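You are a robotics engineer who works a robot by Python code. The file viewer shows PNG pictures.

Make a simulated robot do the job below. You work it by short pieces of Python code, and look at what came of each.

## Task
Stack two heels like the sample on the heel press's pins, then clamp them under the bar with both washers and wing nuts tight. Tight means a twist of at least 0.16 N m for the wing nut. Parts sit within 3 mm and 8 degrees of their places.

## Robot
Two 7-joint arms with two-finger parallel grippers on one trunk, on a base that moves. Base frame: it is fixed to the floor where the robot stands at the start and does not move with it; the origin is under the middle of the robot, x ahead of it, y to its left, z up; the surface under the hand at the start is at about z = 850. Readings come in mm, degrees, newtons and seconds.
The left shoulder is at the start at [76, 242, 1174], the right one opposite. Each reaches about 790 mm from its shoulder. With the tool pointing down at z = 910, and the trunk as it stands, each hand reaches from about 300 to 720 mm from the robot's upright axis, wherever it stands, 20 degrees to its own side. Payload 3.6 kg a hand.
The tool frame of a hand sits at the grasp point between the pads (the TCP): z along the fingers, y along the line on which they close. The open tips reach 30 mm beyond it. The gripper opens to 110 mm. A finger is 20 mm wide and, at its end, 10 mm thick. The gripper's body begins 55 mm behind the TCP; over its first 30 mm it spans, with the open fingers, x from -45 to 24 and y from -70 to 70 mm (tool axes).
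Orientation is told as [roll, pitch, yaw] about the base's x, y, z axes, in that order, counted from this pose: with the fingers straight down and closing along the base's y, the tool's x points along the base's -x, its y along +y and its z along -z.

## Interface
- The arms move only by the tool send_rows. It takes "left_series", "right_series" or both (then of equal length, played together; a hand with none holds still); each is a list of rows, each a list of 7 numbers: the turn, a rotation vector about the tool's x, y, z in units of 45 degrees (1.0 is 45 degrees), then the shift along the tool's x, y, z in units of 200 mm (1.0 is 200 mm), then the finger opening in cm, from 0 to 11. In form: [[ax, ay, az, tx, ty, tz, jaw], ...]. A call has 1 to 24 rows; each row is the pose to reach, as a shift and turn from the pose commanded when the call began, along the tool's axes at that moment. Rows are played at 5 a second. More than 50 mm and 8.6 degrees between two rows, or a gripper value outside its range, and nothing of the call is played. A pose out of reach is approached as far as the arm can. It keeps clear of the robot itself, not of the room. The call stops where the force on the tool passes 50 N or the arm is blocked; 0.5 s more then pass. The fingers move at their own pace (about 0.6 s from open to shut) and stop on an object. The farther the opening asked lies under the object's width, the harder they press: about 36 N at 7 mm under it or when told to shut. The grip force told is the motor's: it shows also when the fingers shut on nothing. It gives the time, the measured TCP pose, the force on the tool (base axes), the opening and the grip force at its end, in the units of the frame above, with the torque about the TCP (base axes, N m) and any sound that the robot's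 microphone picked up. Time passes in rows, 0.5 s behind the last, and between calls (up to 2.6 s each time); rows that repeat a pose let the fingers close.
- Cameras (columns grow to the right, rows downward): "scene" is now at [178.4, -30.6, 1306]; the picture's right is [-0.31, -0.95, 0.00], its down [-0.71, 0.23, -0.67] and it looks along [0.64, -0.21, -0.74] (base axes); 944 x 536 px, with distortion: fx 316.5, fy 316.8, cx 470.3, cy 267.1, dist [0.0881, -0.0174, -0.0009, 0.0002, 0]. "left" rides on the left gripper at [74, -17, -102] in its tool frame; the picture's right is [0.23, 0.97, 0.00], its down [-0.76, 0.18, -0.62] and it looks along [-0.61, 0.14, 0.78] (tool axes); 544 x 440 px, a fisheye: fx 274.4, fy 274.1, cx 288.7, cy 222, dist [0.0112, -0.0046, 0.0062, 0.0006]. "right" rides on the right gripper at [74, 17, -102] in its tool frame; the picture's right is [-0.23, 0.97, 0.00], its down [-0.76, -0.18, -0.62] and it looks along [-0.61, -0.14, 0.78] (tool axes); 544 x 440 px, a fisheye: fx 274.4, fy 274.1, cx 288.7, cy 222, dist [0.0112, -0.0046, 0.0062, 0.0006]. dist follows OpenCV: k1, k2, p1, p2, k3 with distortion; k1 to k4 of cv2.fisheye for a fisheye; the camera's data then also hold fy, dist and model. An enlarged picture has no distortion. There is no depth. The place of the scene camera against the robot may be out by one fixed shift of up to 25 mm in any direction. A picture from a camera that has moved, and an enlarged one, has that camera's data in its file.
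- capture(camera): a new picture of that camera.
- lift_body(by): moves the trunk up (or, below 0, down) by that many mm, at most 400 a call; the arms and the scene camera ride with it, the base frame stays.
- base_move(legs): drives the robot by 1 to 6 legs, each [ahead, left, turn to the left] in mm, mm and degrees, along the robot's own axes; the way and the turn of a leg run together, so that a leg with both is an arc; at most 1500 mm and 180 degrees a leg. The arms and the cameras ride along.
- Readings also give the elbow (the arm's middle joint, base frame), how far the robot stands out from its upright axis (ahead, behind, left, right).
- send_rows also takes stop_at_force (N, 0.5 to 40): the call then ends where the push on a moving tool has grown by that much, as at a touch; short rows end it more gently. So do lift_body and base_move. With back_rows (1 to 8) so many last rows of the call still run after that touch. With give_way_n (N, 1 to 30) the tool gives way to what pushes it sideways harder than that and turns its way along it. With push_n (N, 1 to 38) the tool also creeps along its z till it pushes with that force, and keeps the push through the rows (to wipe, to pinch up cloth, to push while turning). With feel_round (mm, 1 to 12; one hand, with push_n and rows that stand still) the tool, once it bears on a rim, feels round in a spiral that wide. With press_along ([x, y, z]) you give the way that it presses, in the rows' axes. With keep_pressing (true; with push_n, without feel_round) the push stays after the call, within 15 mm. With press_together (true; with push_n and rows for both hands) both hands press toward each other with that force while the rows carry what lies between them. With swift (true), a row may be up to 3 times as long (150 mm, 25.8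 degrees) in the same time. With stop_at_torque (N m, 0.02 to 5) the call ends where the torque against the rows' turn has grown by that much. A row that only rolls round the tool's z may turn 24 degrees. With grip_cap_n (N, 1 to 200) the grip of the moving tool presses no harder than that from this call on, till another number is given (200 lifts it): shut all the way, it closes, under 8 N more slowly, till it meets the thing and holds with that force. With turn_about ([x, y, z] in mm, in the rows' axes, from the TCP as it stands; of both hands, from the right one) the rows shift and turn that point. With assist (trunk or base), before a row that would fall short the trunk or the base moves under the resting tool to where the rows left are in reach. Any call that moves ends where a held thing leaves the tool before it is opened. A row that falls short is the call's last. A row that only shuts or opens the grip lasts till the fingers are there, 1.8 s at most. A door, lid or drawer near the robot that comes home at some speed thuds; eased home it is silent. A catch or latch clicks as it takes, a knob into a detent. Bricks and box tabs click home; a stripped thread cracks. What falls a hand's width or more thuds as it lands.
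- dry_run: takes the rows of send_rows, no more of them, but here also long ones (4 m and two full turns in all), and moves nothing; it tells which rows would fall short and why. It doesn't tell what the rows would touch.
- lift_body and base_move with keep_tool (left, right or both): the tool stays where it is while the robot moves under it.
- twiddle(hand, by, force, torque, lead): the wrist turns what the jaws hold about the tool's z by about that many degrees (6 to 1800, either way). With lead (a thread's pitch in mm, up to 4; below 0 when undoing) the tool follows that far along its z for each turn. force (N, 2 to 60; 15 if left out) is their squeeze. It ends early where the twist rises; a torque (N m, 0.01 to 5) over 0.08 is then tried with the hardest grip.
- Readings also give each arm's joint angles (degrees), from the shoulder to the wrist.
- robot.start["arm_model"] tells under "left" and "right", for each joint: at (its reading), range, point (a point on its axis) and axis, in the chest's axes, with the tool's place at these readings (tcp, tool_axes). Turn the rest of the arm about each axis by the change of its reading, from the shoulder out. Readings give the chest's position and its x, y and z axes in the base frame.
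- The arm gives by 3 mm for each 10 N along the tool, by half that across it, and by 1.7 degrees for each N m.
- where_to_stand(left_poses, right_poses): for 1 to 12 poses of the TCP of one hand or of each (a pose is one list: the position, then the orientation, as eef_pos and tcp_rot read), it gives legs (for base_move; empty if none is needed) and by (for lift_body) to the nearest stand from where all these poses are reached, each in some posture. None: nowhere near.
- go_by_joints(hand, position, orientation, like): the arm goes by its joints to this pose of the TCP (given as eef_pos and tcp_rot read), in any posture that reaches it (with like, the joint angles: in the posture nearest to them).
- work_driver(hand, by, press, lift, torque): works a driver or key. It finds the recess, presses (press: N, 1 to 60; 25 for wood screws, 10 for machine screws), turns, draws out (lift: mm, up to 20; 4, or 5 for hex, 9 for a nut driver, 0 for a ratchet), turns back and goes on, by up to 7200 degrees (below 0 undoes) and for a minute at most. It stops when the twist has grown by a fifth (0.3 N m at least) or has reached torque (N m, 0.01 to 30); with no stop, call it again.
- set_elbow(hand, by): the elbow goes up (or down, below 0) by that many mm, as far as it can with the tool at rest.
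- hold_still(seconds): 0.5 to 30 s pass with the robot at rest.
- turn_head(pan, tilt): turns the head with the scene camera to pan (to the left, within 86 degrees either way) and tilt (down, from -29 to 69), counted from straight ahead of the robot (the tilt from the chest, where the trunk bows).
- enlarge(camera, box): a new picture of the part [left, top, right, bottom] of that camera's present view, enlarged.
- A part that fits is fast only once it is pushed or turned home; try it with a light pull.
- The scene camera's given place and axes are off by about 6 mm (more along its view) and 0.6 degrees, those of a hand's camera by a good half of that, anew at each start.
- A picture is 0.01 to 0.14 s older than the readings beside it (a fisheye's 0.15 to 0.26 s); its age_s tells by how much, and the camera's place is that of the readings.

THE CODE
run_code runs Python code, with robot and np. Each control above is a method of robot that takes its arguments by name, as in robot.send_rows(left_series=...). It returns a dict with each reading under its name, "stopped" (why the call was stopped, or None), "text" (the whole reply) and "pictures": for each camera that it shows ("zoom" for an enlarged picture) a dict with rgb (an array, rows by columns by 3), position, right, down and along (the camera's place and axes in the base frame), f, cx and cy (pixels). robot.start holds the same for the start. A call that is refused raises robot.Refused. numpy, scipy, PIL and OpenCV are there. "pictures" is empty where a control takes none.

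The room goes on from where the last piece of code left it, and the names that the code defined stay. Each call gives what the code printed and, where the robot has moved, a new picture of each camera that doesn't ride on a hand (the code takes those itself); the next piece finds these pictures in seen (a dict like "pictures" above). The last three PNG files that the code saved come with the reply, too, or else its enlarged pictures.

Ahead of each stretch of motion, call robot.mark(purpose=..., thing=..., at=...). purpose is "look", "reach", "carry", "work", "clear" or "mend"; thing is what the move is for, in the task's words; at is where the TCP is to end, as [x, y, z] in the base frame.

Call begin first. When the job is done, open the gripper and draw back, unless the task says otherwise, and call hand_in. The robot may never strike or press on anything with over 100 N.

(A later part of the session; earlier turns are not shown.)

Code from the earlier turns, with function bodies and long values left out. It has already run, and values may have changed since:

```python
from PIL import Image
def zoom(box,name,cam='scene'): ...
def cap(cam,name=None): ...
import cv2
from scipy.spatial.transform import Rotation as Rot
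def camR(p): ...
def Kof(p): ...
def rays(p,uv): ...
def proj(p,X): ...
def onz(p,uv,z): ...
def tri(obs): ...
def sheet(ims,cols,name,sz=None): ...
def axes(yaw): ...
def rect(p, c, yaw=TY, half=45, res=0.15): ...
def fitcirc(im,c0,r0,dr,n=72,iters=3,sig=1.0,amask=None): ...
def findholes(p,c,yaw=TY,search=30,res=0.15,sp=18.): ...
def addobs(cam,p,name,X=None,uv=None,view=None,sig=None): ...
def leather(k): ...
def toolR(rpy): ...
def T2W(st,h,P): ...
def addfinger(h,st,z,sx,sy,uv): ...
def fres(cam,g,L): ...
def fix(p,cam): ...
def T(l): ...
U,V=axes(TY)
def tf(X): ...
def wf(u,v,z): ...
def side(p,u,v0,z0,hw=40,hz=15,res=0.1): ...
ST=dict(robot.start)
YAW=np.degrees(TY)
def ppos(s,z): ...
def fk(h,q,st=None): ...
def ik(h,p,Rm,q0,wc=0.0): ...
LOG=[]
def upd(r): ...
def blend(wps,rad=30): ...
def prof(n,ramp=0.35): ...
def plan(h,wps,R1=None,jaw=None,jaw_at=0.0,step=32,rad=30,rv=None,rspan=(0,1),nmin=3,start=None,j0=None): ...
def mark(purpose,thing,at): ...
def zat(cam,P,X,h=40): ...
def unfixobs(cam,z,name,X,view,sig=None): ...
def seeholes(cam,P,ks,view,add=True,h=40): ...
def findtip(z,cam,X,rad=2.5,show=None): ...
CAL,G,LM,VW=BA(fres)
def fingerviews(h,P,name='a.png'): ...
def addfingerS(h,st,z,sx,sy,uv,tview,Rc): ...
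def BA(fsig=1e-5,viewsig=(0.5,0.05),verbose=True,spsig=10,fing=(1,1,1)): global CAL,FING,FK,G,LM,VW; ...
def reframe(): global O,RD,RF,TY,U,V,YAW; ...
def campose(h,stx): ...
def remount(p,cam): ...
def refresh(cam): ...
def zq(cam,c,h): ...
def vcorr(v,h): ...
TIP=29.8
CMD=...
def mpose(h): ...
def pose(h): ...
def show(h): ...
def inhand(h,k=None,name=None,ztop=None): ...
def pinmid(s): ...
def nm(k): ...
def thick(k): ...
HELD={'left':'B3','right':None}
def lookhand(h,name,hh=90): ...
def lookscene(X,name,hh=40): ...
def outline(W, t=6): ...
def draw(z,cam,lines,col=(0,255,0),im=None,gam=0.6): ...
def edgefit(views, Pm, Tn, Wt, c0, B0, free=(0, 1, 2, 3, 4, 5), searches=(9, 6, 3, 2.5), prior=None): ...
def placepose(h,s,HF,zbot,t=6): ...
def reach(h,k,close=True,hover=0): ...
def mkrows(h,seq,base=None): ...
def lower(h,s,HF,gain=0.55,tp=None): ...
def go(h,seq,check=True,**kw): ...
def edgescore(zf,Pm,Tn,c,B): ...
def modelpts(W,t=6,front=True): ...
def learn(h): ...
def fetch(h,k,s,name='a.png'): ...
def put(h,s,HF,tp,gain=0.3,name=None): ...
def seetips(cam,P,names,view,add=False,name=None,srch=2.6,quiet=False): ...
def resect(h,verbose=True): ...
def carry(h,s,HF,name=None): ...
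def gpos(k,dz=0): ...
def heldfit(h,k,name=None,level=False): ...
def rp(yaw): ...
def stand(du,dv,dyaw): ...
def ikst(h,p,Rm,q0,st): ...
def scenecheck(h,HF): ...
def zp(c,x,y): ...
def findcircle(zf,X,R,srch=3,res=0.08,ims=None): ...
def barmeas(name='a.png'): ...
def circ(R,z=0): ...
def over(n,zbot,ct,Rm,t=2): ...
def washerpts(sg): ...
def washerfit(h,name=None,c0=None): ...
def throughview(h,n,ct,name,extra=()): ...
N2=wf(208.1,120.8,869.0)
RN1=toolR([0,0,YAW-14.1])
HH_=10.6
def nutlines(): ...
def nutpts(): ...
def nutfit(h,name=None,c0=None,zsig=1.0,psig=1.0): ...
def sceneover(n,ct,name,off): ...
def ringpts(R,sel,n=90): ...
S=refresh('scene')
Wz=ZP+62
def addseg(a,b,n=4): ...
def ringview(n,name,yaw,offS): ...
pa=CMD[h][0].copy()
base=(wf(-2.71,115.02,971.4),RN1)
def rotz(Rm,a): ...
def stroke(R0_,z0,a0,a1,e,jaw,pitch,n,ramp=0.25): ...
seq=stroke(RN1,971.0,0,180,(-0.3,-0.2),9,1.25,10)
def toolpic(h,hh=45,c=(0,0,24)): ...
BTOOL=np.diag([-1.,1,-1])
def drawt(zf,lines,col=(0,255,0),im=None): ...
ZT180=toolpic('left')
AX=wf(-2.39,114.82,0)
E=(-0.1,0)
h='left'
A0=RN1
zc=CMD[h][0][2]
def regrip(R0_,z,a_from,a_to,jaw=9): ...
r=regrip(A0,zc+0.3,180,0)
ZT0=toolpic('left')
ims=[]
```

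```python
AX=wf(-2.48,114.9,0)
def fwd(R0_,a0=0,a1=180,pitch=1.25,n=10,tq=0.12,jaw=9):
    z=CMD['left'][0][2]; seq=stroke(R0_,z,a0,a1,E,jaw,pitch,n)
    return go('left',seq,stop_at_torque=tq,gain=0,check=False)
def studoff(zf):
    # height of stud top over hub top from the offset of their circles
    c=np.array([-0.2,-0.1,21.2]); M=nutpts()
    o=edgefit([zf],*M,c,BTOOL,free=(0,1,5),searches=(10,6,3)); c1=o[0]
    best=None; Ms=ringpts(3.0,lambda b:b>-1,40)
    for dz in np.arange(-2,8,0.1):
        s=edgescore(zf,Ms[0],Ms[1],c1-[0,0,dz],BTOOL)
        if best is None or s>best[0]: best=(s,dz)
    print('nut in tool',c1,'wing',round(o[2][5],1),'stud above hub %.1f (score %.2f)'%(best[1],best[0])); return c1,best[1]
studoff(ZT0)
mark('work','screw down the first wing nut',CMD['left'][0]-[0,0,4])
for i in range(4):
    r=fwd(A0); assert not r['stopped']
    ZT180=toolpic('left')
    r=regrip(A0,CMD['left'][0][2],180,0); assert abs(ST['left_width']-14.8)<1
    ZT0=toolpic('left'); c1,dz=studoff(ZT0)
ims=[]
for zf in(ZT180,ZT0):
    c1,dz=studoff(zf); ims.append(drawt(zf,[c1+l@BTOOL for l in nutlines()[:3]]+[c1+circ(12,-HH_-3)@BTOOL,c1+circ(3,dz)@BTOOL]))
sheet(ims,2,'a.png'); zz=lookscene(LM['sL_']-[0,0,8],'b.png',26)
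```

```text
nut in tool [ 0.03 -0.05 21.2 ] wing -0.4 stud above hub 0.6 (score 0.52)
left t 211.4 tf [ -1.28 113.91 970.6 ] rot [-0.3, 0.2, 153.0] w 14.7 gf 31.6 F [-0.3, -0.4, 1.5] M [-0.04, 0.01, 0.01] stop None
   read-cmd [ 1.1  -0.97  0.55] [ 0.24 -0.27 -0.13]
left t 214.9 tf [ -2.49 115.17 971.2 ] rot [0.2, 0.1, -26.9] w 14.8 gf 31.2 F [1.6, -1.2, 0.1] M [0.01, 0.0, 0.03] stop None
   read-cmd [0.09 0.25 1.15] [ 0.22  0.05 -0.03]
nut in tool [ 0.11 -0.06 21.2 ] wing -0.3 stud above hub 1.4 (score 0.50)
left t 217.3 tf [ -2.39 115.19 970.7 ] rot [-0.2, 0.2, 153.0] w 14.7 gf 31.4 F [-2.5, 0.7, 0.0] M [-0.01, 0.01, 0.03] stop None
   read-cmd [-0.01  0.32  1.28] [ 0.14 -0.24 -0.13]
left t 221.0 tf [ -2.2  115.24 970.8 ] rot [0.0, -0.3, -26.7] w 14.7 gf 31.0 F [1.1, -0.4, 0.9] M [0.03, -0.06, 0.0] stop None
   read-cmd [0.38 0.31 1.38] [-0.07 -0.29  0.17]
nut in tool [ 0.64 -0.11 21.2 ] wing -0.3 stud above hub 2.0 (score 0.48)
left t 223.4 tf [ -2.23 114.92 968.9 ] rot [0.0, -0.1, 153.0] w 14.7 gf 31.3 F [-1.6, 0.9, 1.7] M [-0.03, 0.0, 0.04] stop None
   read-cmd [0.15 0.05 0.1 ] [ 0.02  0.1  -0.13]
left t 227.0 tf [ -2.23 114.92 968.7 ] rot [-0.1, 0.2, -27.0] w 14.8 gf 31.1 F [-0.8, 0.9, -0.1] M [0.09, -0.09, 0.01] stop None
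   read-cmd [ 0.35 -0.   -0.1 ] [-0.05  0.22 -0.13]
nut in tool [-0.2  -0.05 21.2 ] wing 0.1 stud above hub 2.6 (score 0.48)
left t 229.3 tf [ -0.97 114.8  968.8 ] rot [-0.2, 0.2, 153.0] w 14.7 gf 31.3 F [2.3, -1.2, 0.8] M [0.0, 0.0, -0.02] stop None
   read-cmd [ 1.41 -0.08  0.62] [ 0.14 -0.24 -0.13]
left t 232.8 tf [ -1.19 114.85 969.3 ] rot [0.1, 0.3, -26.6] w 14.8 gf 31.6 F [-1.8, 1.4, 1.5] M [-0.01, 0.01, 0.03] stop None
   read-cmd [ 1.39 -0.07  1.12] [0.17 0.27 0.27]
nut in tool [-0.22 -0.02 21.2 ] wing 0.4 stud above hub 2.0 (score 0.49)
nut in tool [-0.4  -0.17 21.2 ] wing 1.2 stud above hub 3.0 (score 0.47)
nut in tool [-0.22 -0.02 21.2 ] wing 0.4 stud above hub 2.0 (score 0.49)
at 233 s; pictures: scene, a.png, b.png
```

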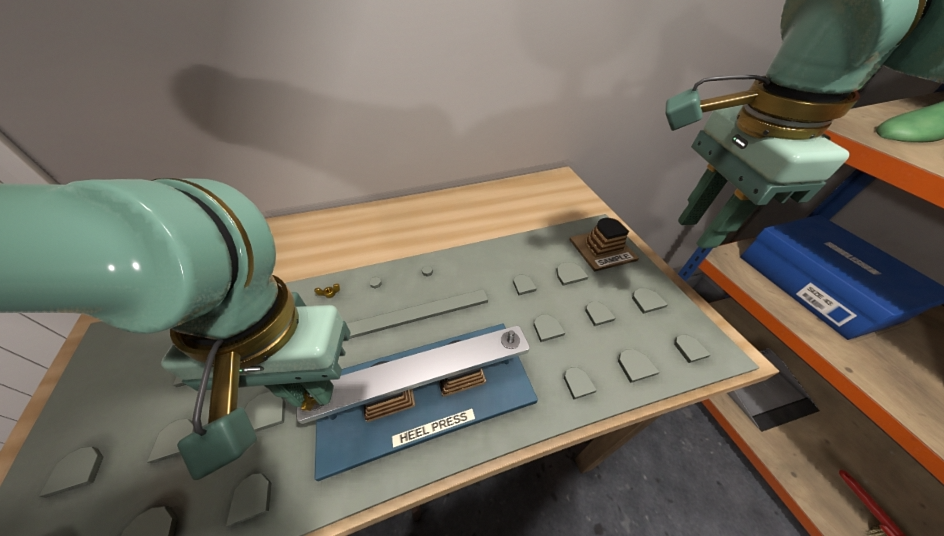

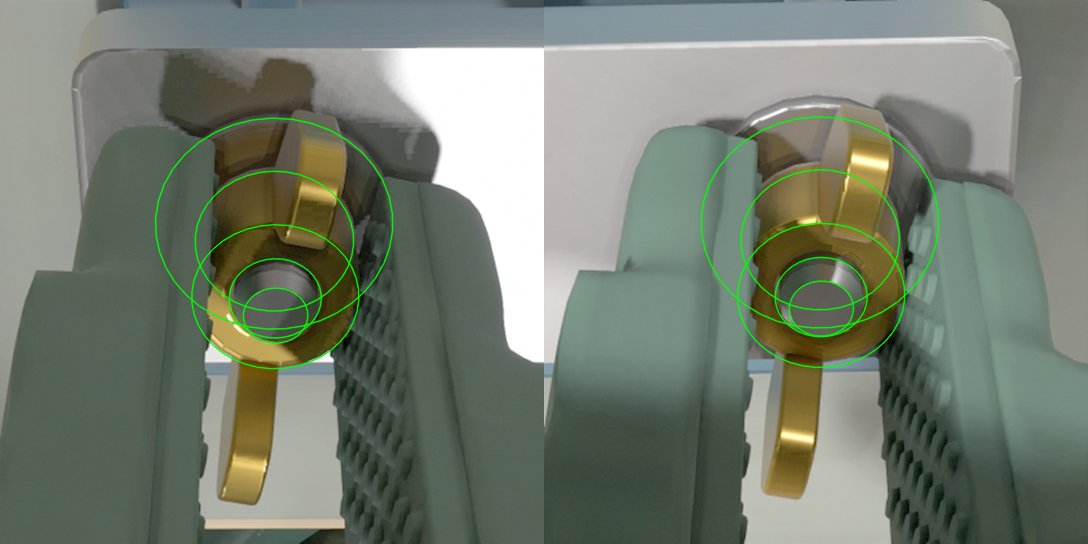

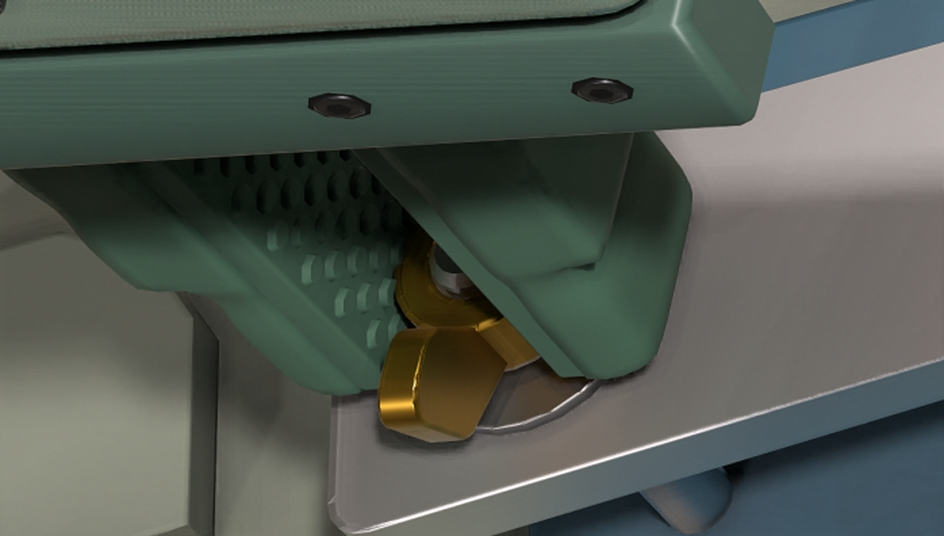

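```python
def washeredge(zf,c1):
    # gap that explains the washer's near top edge, if the washer were centred
    Ms=ringpts(11.9,lambda b:(np.cos(b)<-0.72)&(np.sin(b)>-0.2)|(np.cos(b)<-0.72)&(np.sin(b)<-0.55),120); out=[]
    for gp in np.arange(-3,8,0.1): out.append((edgescore(zf,Ms[0],Ms[1],c1+[0,0,HH_+gp],BTOOL),gp))
    return out
for i in range(4):
    r=fwd(A0); assert not r['stopped']
    ZT180=toolpic('left'); studoff(ZT180)
    if i<3:
        r=regrip(A0,CMD['left'][0][2],180,0); assert abs(ST['left_width']-14.8)<1
        ZT0=toolpic('left'); studoff(ZT0)
ims=[]
for zf in(ZT180,ZT0):
    c1,dz=studoff(zf); ims.append(drawt(zf,[c1+l@BTOOL for l in nutlines()[:3]]+[c1+circ(12,-HH_-1)@BTOOL,c1+circ(3,dz)@BTOOL]))
sheet(ims,2,'a.png'); zz=lookscene(LM['sL_']-[0,0,8],'b.png',26)
S=refresh('scene'); zR=zat('scene',S,LM['sR_']-[0,0,10],26); Image.fromarray(zR['rgb']).save('c.png')
```

```text
left t 235.2 tf [ -1.09 114.87 968.7 ] rot [0.0, -0.2, 153.1] w 14.7 gf 31.4 F [-1.7, 0.1, 1.5] M [-0.02, 0.0, 0.06] stop None
   read-cmd [ 1.29 -0.    1.15] [ 0.05  0.19 -0.03]
nut in tool [ 0.37 -0.23 21.2 ] wing 1.6 stud above hub 3.8 (score 0.47)
left t 238.8 tf [ -1.55 115.08 968.8 ] rot [0.1, 0.3, -26.9] w 14.8 gf 31.8 F [-0.6, 0.0, 2.1] M [0.0, 0.0, 0.01] stop None
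   read-cmd [1.03 0.15 1.25] [ 0.17  0.27 -0.03]
nut in tool [ 0.03 -0.18 21.2 ] wing 0.6 stud above hub 3.8 (score 0.49)
left t 241.2 tf [ -1.43 115.   968.4 ] rot [-0.1, -0.1, 153.1] w 14.7 gf 31.7 F [1.6, -1.1, 1.7] M [0.05, 0.0, 0.0] stop None
   read-cmd [0.96 0.13 1.48] [ 0.12  0.07 -0.03]
nut in tool [ 0.16 -0.24 21.2 ] wing 1.9 stud above hub 4.5 (score 0.47)
left t 244.7 tf [ -1.62 114.96 968.2 ] rot [0.4, 0.2, -26.9] w 14.8 gf 31.6 F [1.3, -0.2, 1.2] M [0.0, -0.04, 0.02] stop None
   read-cmd [0.96 0.03 1.28] [ 0.44  0.1  -0.03]
nut in tool [ 0.05 -0.02 21.2 ] wing 0.9 stud above hub 3.6 (score 0.49)
left t 247.3 tf [ -1.11 114.97 967.5 ] rot [-0.3, 0.2, 152.9] w 13.9 gf 21.2 F [0.9, -0.4, 1.3] M [-0.03, -0.03, 0.08] stop None
   read-cmd [1.27 0.09 1.2 ] [ 0.24 -0.27 -0.23]
nut in tool [ 0.07 -0.27 21.2 ] wing 1.7 stud above hub 4.7 (score 0.49)
left t 251.3 tf [ -1.57 115.17 967.5 ] rot [0.1, 0.1, -26.8] w 13.9 gf 21.2 F [-1.5, 1.0, 1.8] M [0.04, 0.0, 0.01] stop None
   read-cmd [1.01 0.25 1.2 ] [0.12 0.07 0.07]
nut in tool [ 0.37 -0.19 21.2 ] wing 2.2 stud above hub 5.2 (score 0.51)
left t 252.2 tf [ -0.92 115.01 967.4 ] rot [0.1, 0.0, -32.3] w 14.0 gf 21.4 F [0.4, -1.2, 0.7] M [0.01, -0.07, -0.13] stop stopped in row 3 (left hand): the torque grew by the amount asked; the commanded pose is now the measured one
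  >> stopped in row 3 (left hand): the torque grew by the amount asked; the commanded pose is now the measured one
Traceback (most recent call last):
  File "code98", line 8, in <module>
    r=fwd(A0); assert not r['stopped']
                      ^^^^^^^^^^^^^^^^
AssertionError
at 252 s; pictures: scene, 877_zoom.png, 880_zoom.png, 884_zoom.png
```

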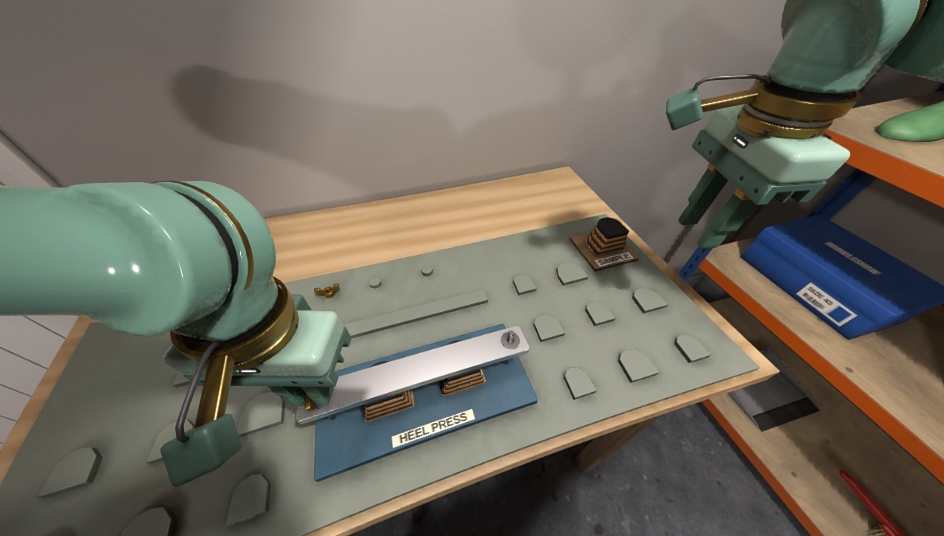

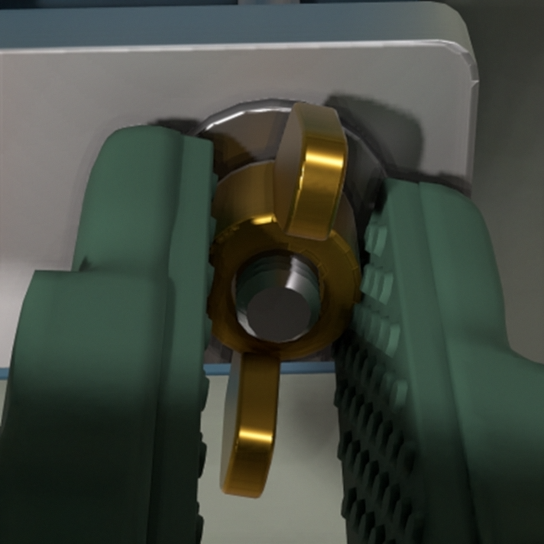

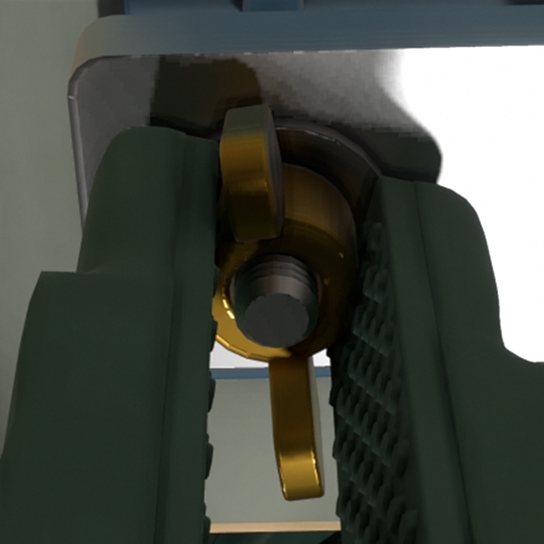

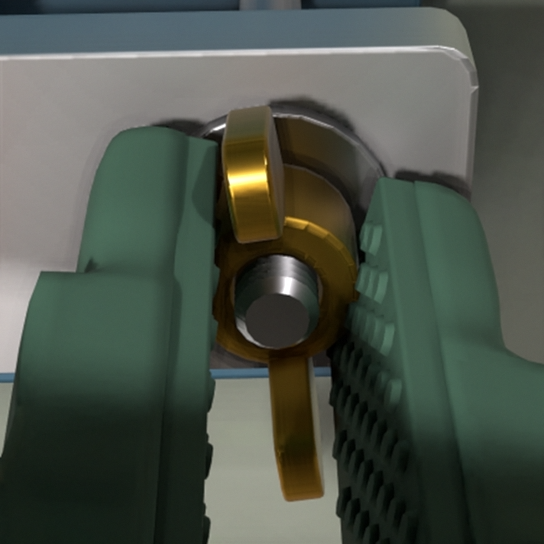

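```python
print(LOG[-1][-900:])
S=refresh('scene'); show('left')
zR=zat('scene',S,LM['sR_']-[0,0,10],26); o=seetips('scene',S,['sR_'],'x',srch=3); off=o['sR_']-LM['sR_']
cw=np.array([*LM['sR_'][:2],Wz])
Image.fromarray(draw(zR,'scene',[cw+off+circ(12),cw+off+circ(4.5)])).save('c.png')
zz=lookscene(LM['sL_']-[0,0,8],'b.png',26); lookhand('left','a.png',45)
```

```text
13]
left_width: 14.0
left_grip_force: 21.4
left_joint angles: [110.2, 27.9, -105.5, 123.1, 120.0, -90.8, 100.9]
left_elbow: [539.3, 267.3, 1227.3]
right_eef_pos: [410.1, -487.5, 1049.0]
right_tcp_rot: [0.1, 0.0, -115.6]
right_wrist_force: [0.3, 0.4, 0.7]
right_moment: [0.02, 0.01, 0.02]
right_width: 31.8
right_grip_force: 0.1
right_joint angles: [109.5, 80.2, -89.5, 116.3, -126.1, 122.7, -83.1]
right_elbow: [136.2, -571.8, 1191.5]
left joints allow a turn about the tool's z of: [310.0, -110.0]
trunk travel left (down, up): [-293.0, 470.0]
robot x, y, heading: [106.4, -7.3, -12.9]
stands out: [462.0, 306.0, 428.0, 610.0]
chest position: [160.4, -21.8, 1179.7]
chest axes: [[0.9631, -0.2201, -0.1549], [0.2228, 0.9749, 0.0002], [0.1509, -0.0347, 0.9879]]
head pan, tilt: [-17.8, 47.8]
stopped in row 3 (left hand): the torque grew by the amount asked; the commanded pose is now the measured one
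left t 252.2 tf [ -0.92 115.01 967.4 ] rot [0.1, 0.0, -32.3] w 14.0 gf 21.4 F [0.4, -1.2, 0.7] M [0.01, -0.07, -0.13] stop stopped in row 3 (left hand): the torque grew by the amount asked; the commanded pose is now the measured one
sR_ [-0.71 -1.66] 3.02 0.038 True
at 252 s; pictures: c.png, b.png, a.png
```

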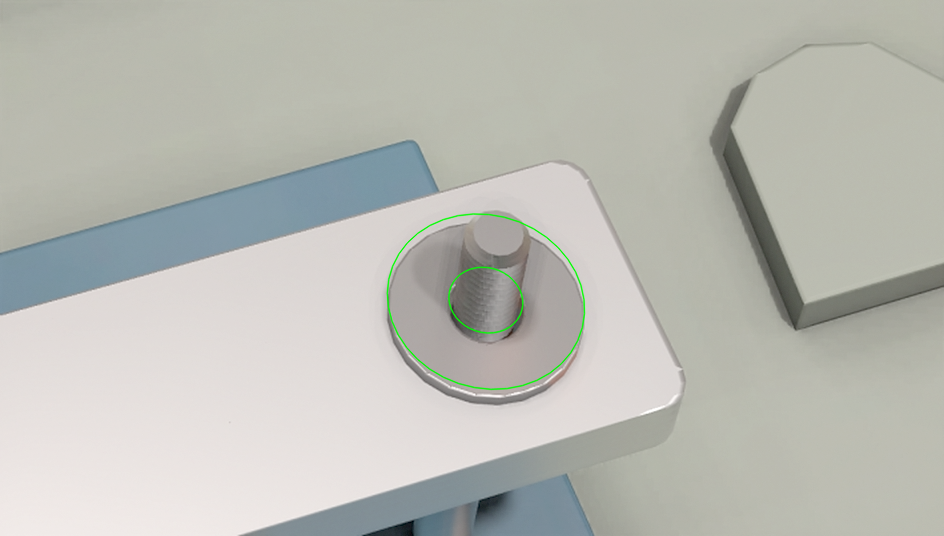

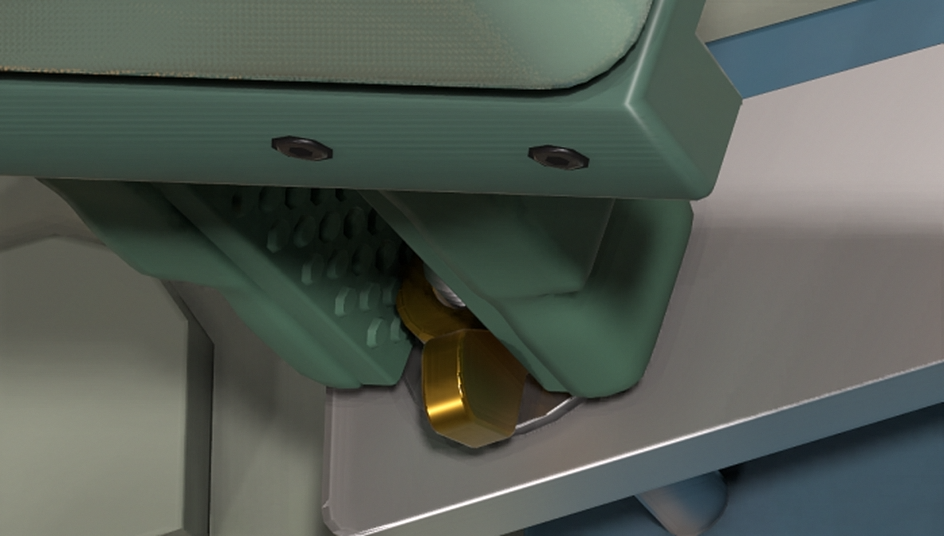

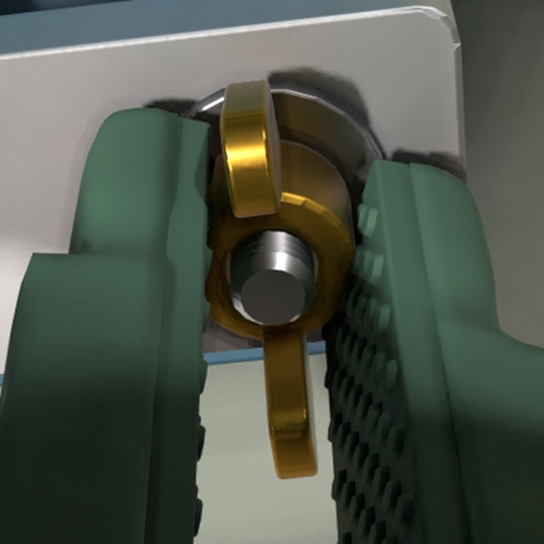

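```python
h='left'; p,Rm=mpose(h); CMD[h]=(p,Rm)
mark('work','tighten the first wing nut',p)
seq=[(p,Rm,3)]+[(p-[0,0,1.25*a/360],rotz(Rm,a),3) for a in np.arange(2,46.1,2)]
r=go(h,seq,stop_at_torque=0.40,gain=0,check=False)
lookhand('left','a.png',45)
S=refresh('scene'); zR=zat('scene',S,LM['sR_']-[0,0,10],26); o=seetips('scene',S,['sR_'],'x',srch=3); off=o['sR_']-LM['sR_']
Image.fromarray(draw(zR,'scene',[cw+off+circ(12),cw+off+circ(4.5)])).save('c.png')
```

```text
left t 257.8 tf [ -1.01 114.99 967.3 ] rot [-0.1, 0.3, -53.2] w 13.9 gf 35.8 F [-1.3, 0.9, 0.9] M [-0.02, 0.04, 0.0] stop stopped in row 14 (left hand): the torque grew by the amount asked; the commanded pose is now the measured one
  >> stopped in row 14 (left hand): the torque grew by the amount asked; the commanded pose is now the measured one
sR_ [-0.62 -1.64] 3.02 0.044 True
at 258 s; pictures: scene, a.png, c.png
```

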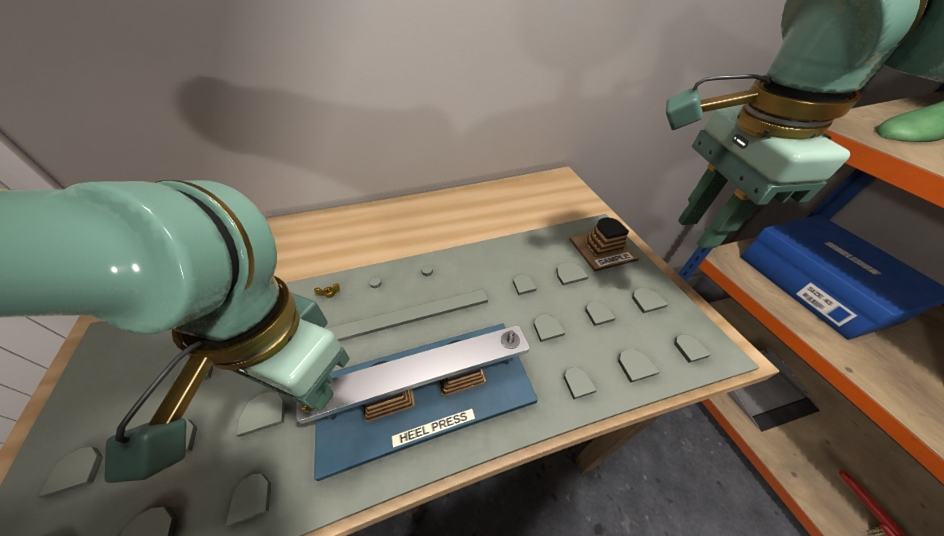

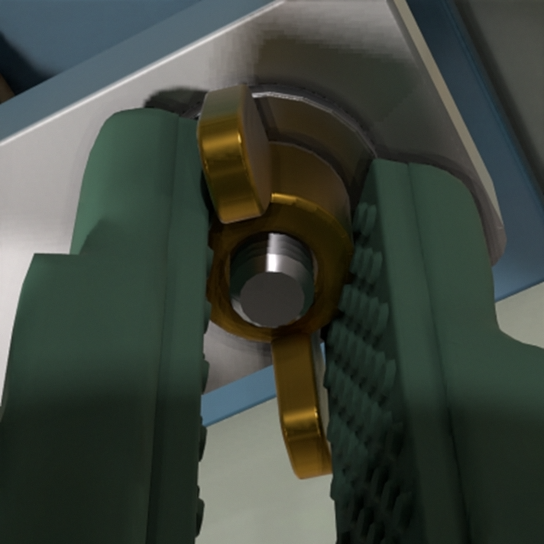

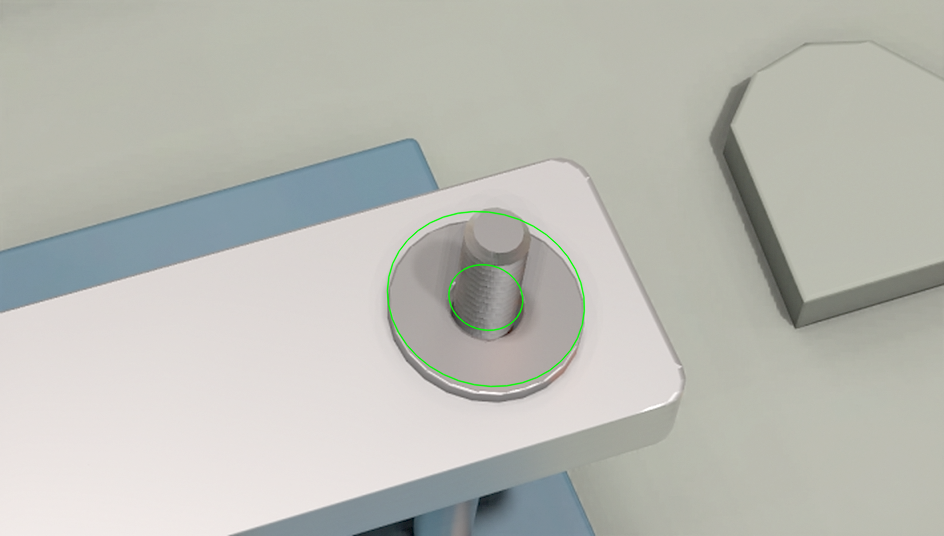

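```python
h='left'; p,Rm=CMD[h]; Zb4=toolpic('left')
r=go(h,[(p,rotz(Rm,0.6),3)]*3,gain=0,check=False)
print([l for l in r['text'].split('\n') if 'mean' in l or 'moment' in l])
```

```text
left t 258.4 tf [ -1.01 114.99 967.3 ] rot [0.0, 0.3, -53.3] w 13.9 gf 35.7 F [-1.4, 0.9, 0.9] M [-0.02, -0.03, 0.22] stop None
   read-cmd [0. 0. 0.] [ 0.08 -0.07  0.5 ]
['left_mean force: [-1.43, 0.76, 1.12]', 'left_moment: [-0.02, -0.03, 0.22]', 'right_mean force: [-0.5, 0.11, -0.1]', 'right_moment: [0.01, 0.01, -0.02]']
at 258 s; pictures: scene, 902_zoom.png
```

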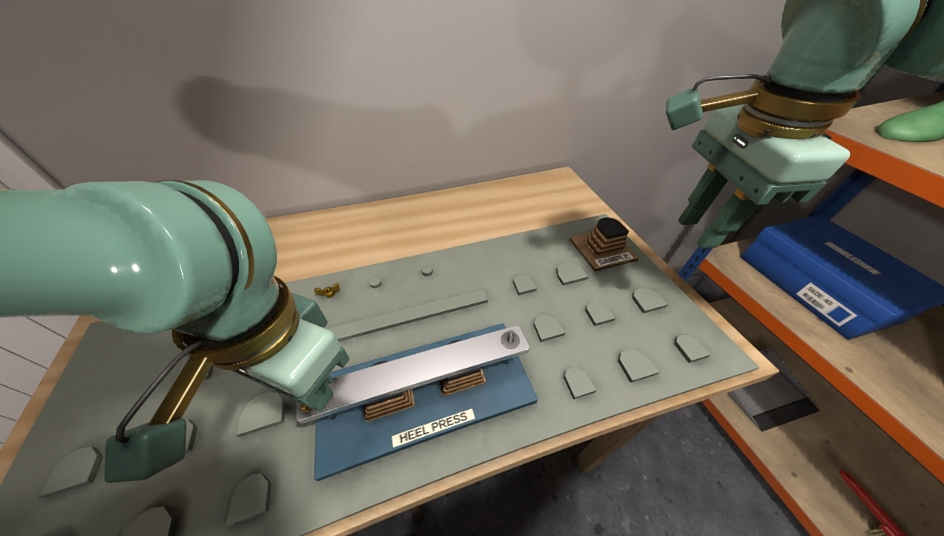

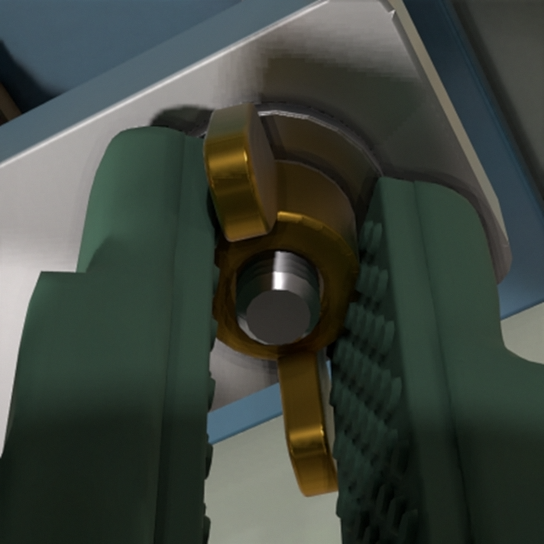

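```python
h='left'; p,Rm=CMD[h]
r=go(h,[(p,rotz(Rm,0.3),3)]*2,gain=0,check=False)
ms=[]
for i in range(4): refresh('scene'); ms.append(ST['left_moment'][2])
print(ms); print([l for l in r['text'].split('\n') if not l.startswith(('left_','right_'))])
```

```text
left t 258.9 tf [ -1.01 114.99 967.3 ] rot [0.0, 0.3, -53.3] w 13.9 gf 35.8 F [-1.1, 1.1, 0.3] M [-0.01, -0.06, 0.26] stop None
   read-cmd [0. 0. 0.] [ 0.08 -0.07  0.8 ]
[0.26, 0.26, 0.26, 0.26]
['time_s: 258.9', "left joints allow a turn about the tool's z of: [290.0, -130.0]", 'trunk travel left (down, up): [-293.0, 470.0]', 'robot x, y, heading: [106.4, -7.3, -12.9]', 'stands out: [461.0, 306.0, 429.0, 610.0]', 'chest position: [159.8, -21.5, 1179.8]', 'chest axes: [[0.9632, -0.2199, -0.1543], [0.2226, 0.9749, 0.0001], [0.1504, -0.0345, 0.988]]', 'head pan, tilt: [-17.8, 47.8]']
at 259 s; pictures: scene
```

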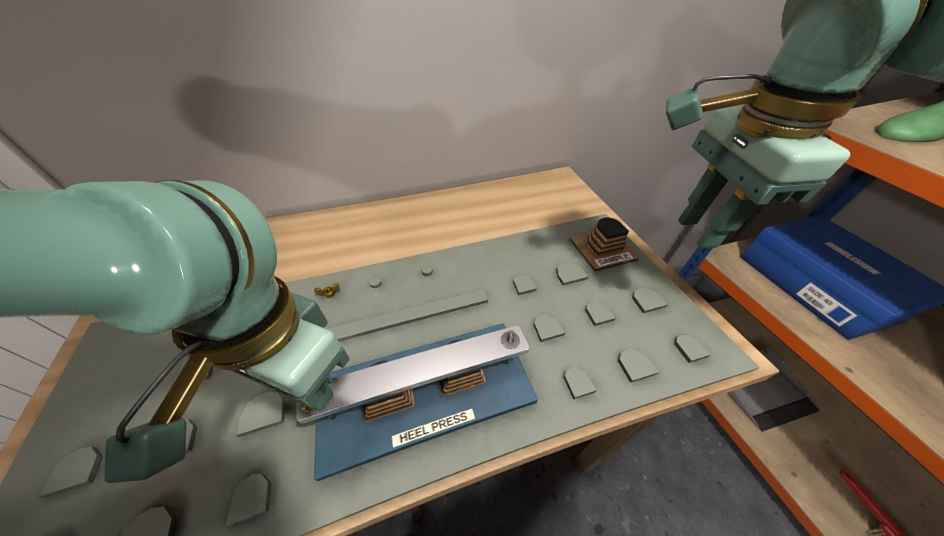

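```python
h='left'; CMD[h]=(wf(-2.65,114.85,966.6),toolR([0,0,-54.1])); p0,Ra=CMD[h]
RN2=toolR([0,0,YAW-90]); g=N2.copy(); g[2]=859+2+TIP
mark('reach','second wing nut',g)
seq=[(p0,Ra,34)]+plan(h,[[*p0[:2],1005],[*g[:2],975],g],RN2,step=34,rad=[18,50],j0=34,rspan=(0.15,0.8))+[(g,RN2,34),(g,RN2,9)]
r=go(h,seq,gain=0); HELD[h]='n2'
NF=nutfit('left','a.png',zsig=0.02,psig=0.5,c0=np.array([0,0,21.2]))
zz=lookscene(LM['sL_']-[0,0,12],'b.png',30)
```

```text
left t 263.2 tf [208.65 121.   890.4 ] rot [-0.1, 0.1, -102.7] w 15.0 gf 25.1 F [0.1, 0.8, 0.8] M [0.0, -0.01, 0.03] stop None
   read-cmd [ 0.55  0.2  -0.4 ] [0.1  0.1  0.07]
nut top in tool [-0.98  0.04 21.2 ] tilt [-0.1   2.13 -0.17] res [0.3  1.61] score 0.47
at 263 s; pictures: scene, a.png, b.png
```

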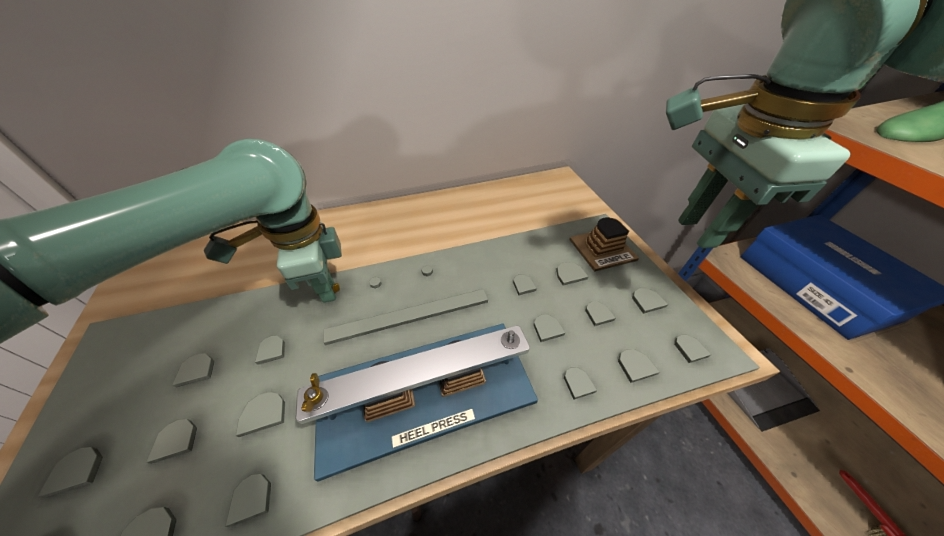

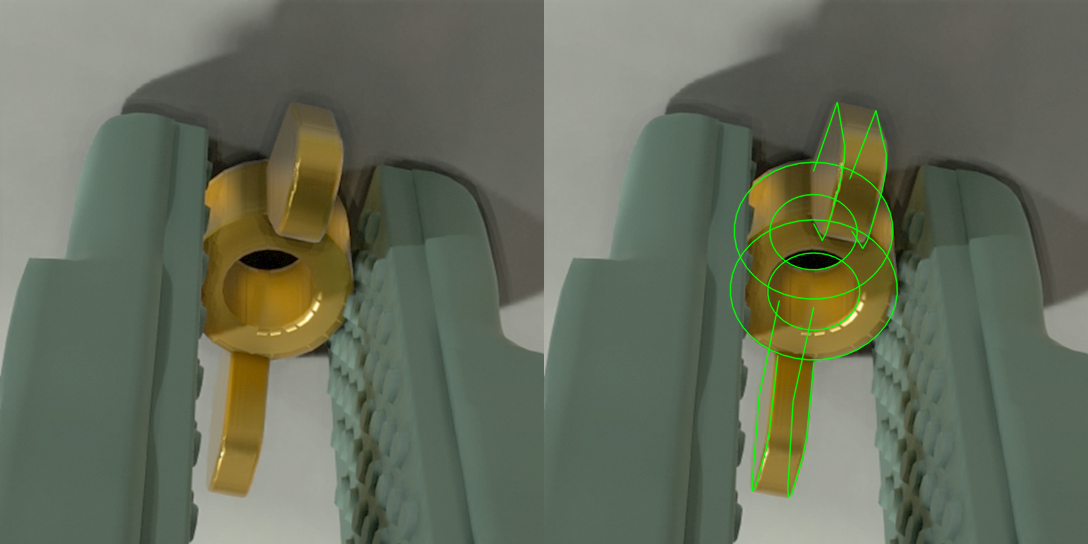

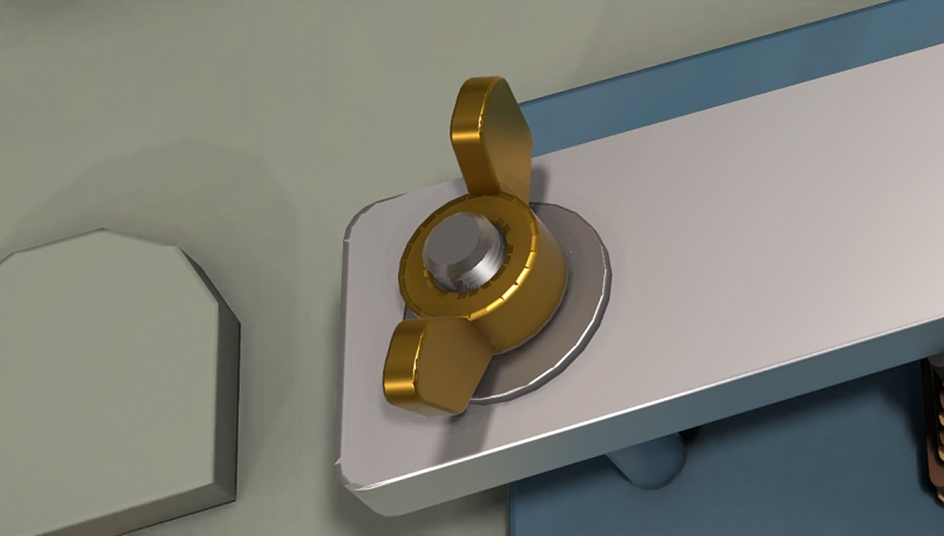

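```python
h='left'; p0,Ra=pose(h); ctn=np.array([-0.8,-0.1,21.2]); YR=YAW-20; RS_=toolR([0,0,YR])
p1=over('sR_',LM['sR_'][2]+2.5,ctn,RS_,t=HH_)
seq=plan(h,[[*p0[:2],990],[*p1[:2],1008],p1+[0,0,2]],RS_,step=34,rad=[50,20],rspan=(0.15,0.85))+[(p1+[0,0,.4],RS_,9),(p1,RS_,9)]
test=[seq[i] for i in range(0,len(seq),3)]+[(p1-[0,0,15],rotz(RS_,a),9) for a in(0,60,120,180,210)]
print(robot.dry_run(left_series=mkrows(h,test))['text'])
mark('carry','second wing nut onto the right stud',over('sR_',LM['sR_'][2]-10,ctn,RS_,t=HH_))
r=go(h,seq,gain=0); print(ST['left_joint angles'])
offR=-0.68*U-1.65*V
ringview('sR_','a.png',YR,offR); sceneover('sR_',ctn,'b.png',offR)
z=throughview(h,'sR_',ctn,'c.png',nutlines())
```

```text
every row is in reach
left t 267.2 tf [  -1.25 -114.64  986.6 ] rot [0.1, 0.3, -32.6] w 15.0 gf 25.3 F [-0.2, -1.0, -0.2] M [-0.01, 0.01, 0.01] stop None
   read-cmd [ 1.79 -0.16  1.71] [0.2  0.25 0.17]
[112.6, -14.9, -103.4, 82.0, 133.1, -90.2, 100.1]
at 267 s; pictures: scene, a.png, b.png, c.png
```

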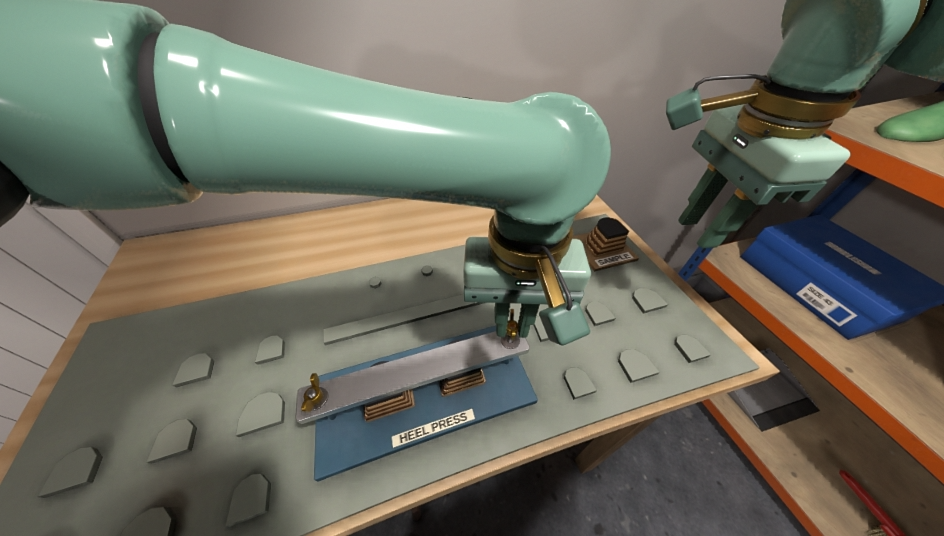

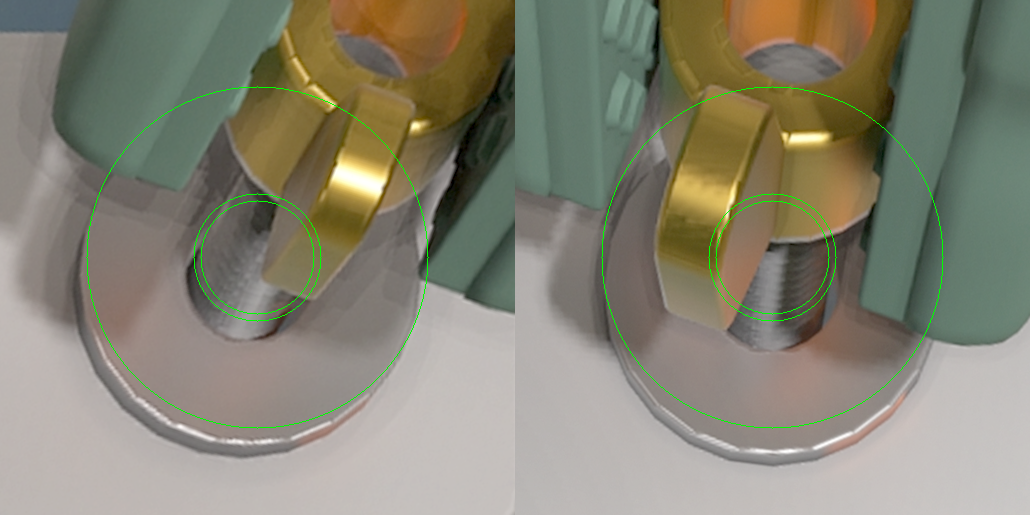

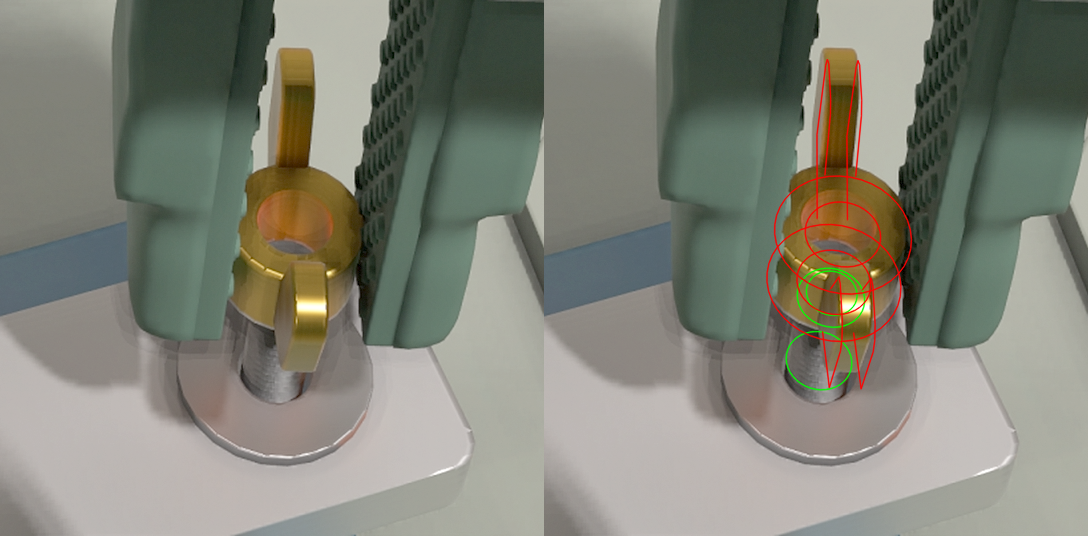

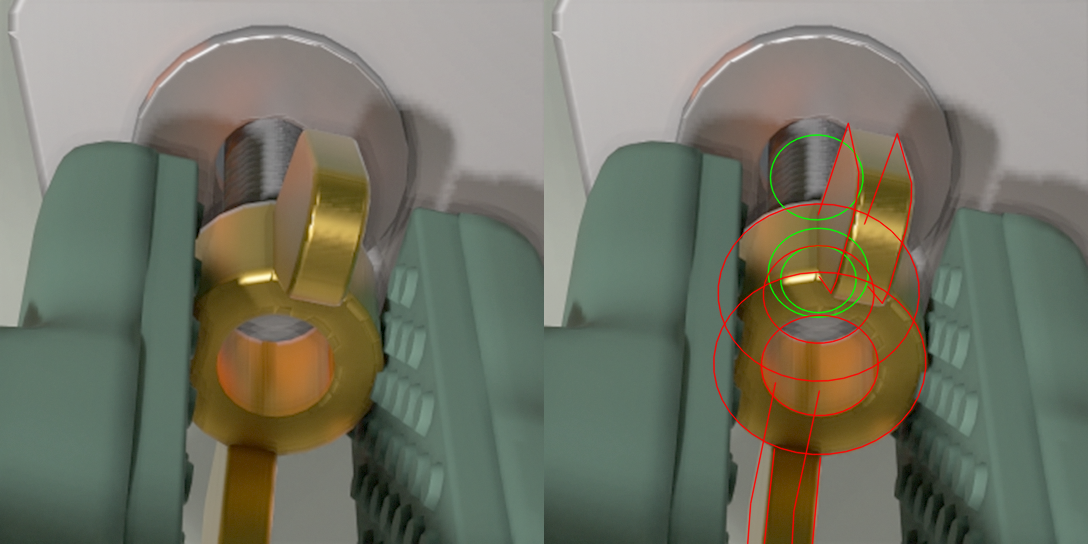

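```python
h='left'; CMD[h]=(CMD[h][0]+0.4*U+0.1*V+[0,0,1.1],CMD[h][1])
pa=over('sR_',LM['sR_'][2]+1.5,ctn,RS_,t=HH_); print(tf(pa))
seq=[(pa-[0,0,d],RS_,9) for d in (0,1.5,3,5,7,9,10.3,11.3,12.3,13.3,14.3,15.3)]
mark('work','second wing nut onto its thread',pa-[0,0,12.5])
r=go(h,seq,stop_at_force=4,gain=0)
ZTb=toolpic('left'); studoff(ZTb); lookhand('left','a.png',45); zz=lookscene(LM['sR_']-[0,0,8],'b.png',26)
```

```text
[  -3.04 -114.49  983.89]
left t 269.5 tf [  -1.93 -114.8   971.9 ] rot [0.1, 0.4, -32.6] w 15.0 gf 25.4 F [-1.2, 1.5, -1.9] M [0.04, 0.0, 0.01] stop stopped in row 9 (left hand): the force on the tool changed by as much as was asked; the commanded pose now lies on the row's line, as far along as the tool got
  >> stopped in row 9 (left hand): the force on the tool changed by as much as was asked; the commanded pose now lies on the row's line, as far along as the tool got
nut in tool [-0.43 -0.13 21.2 ] wing -0.1 stud above hub -0.1 (score 0.54)
at 270 s; pictures: scene, a.png, b.png
```

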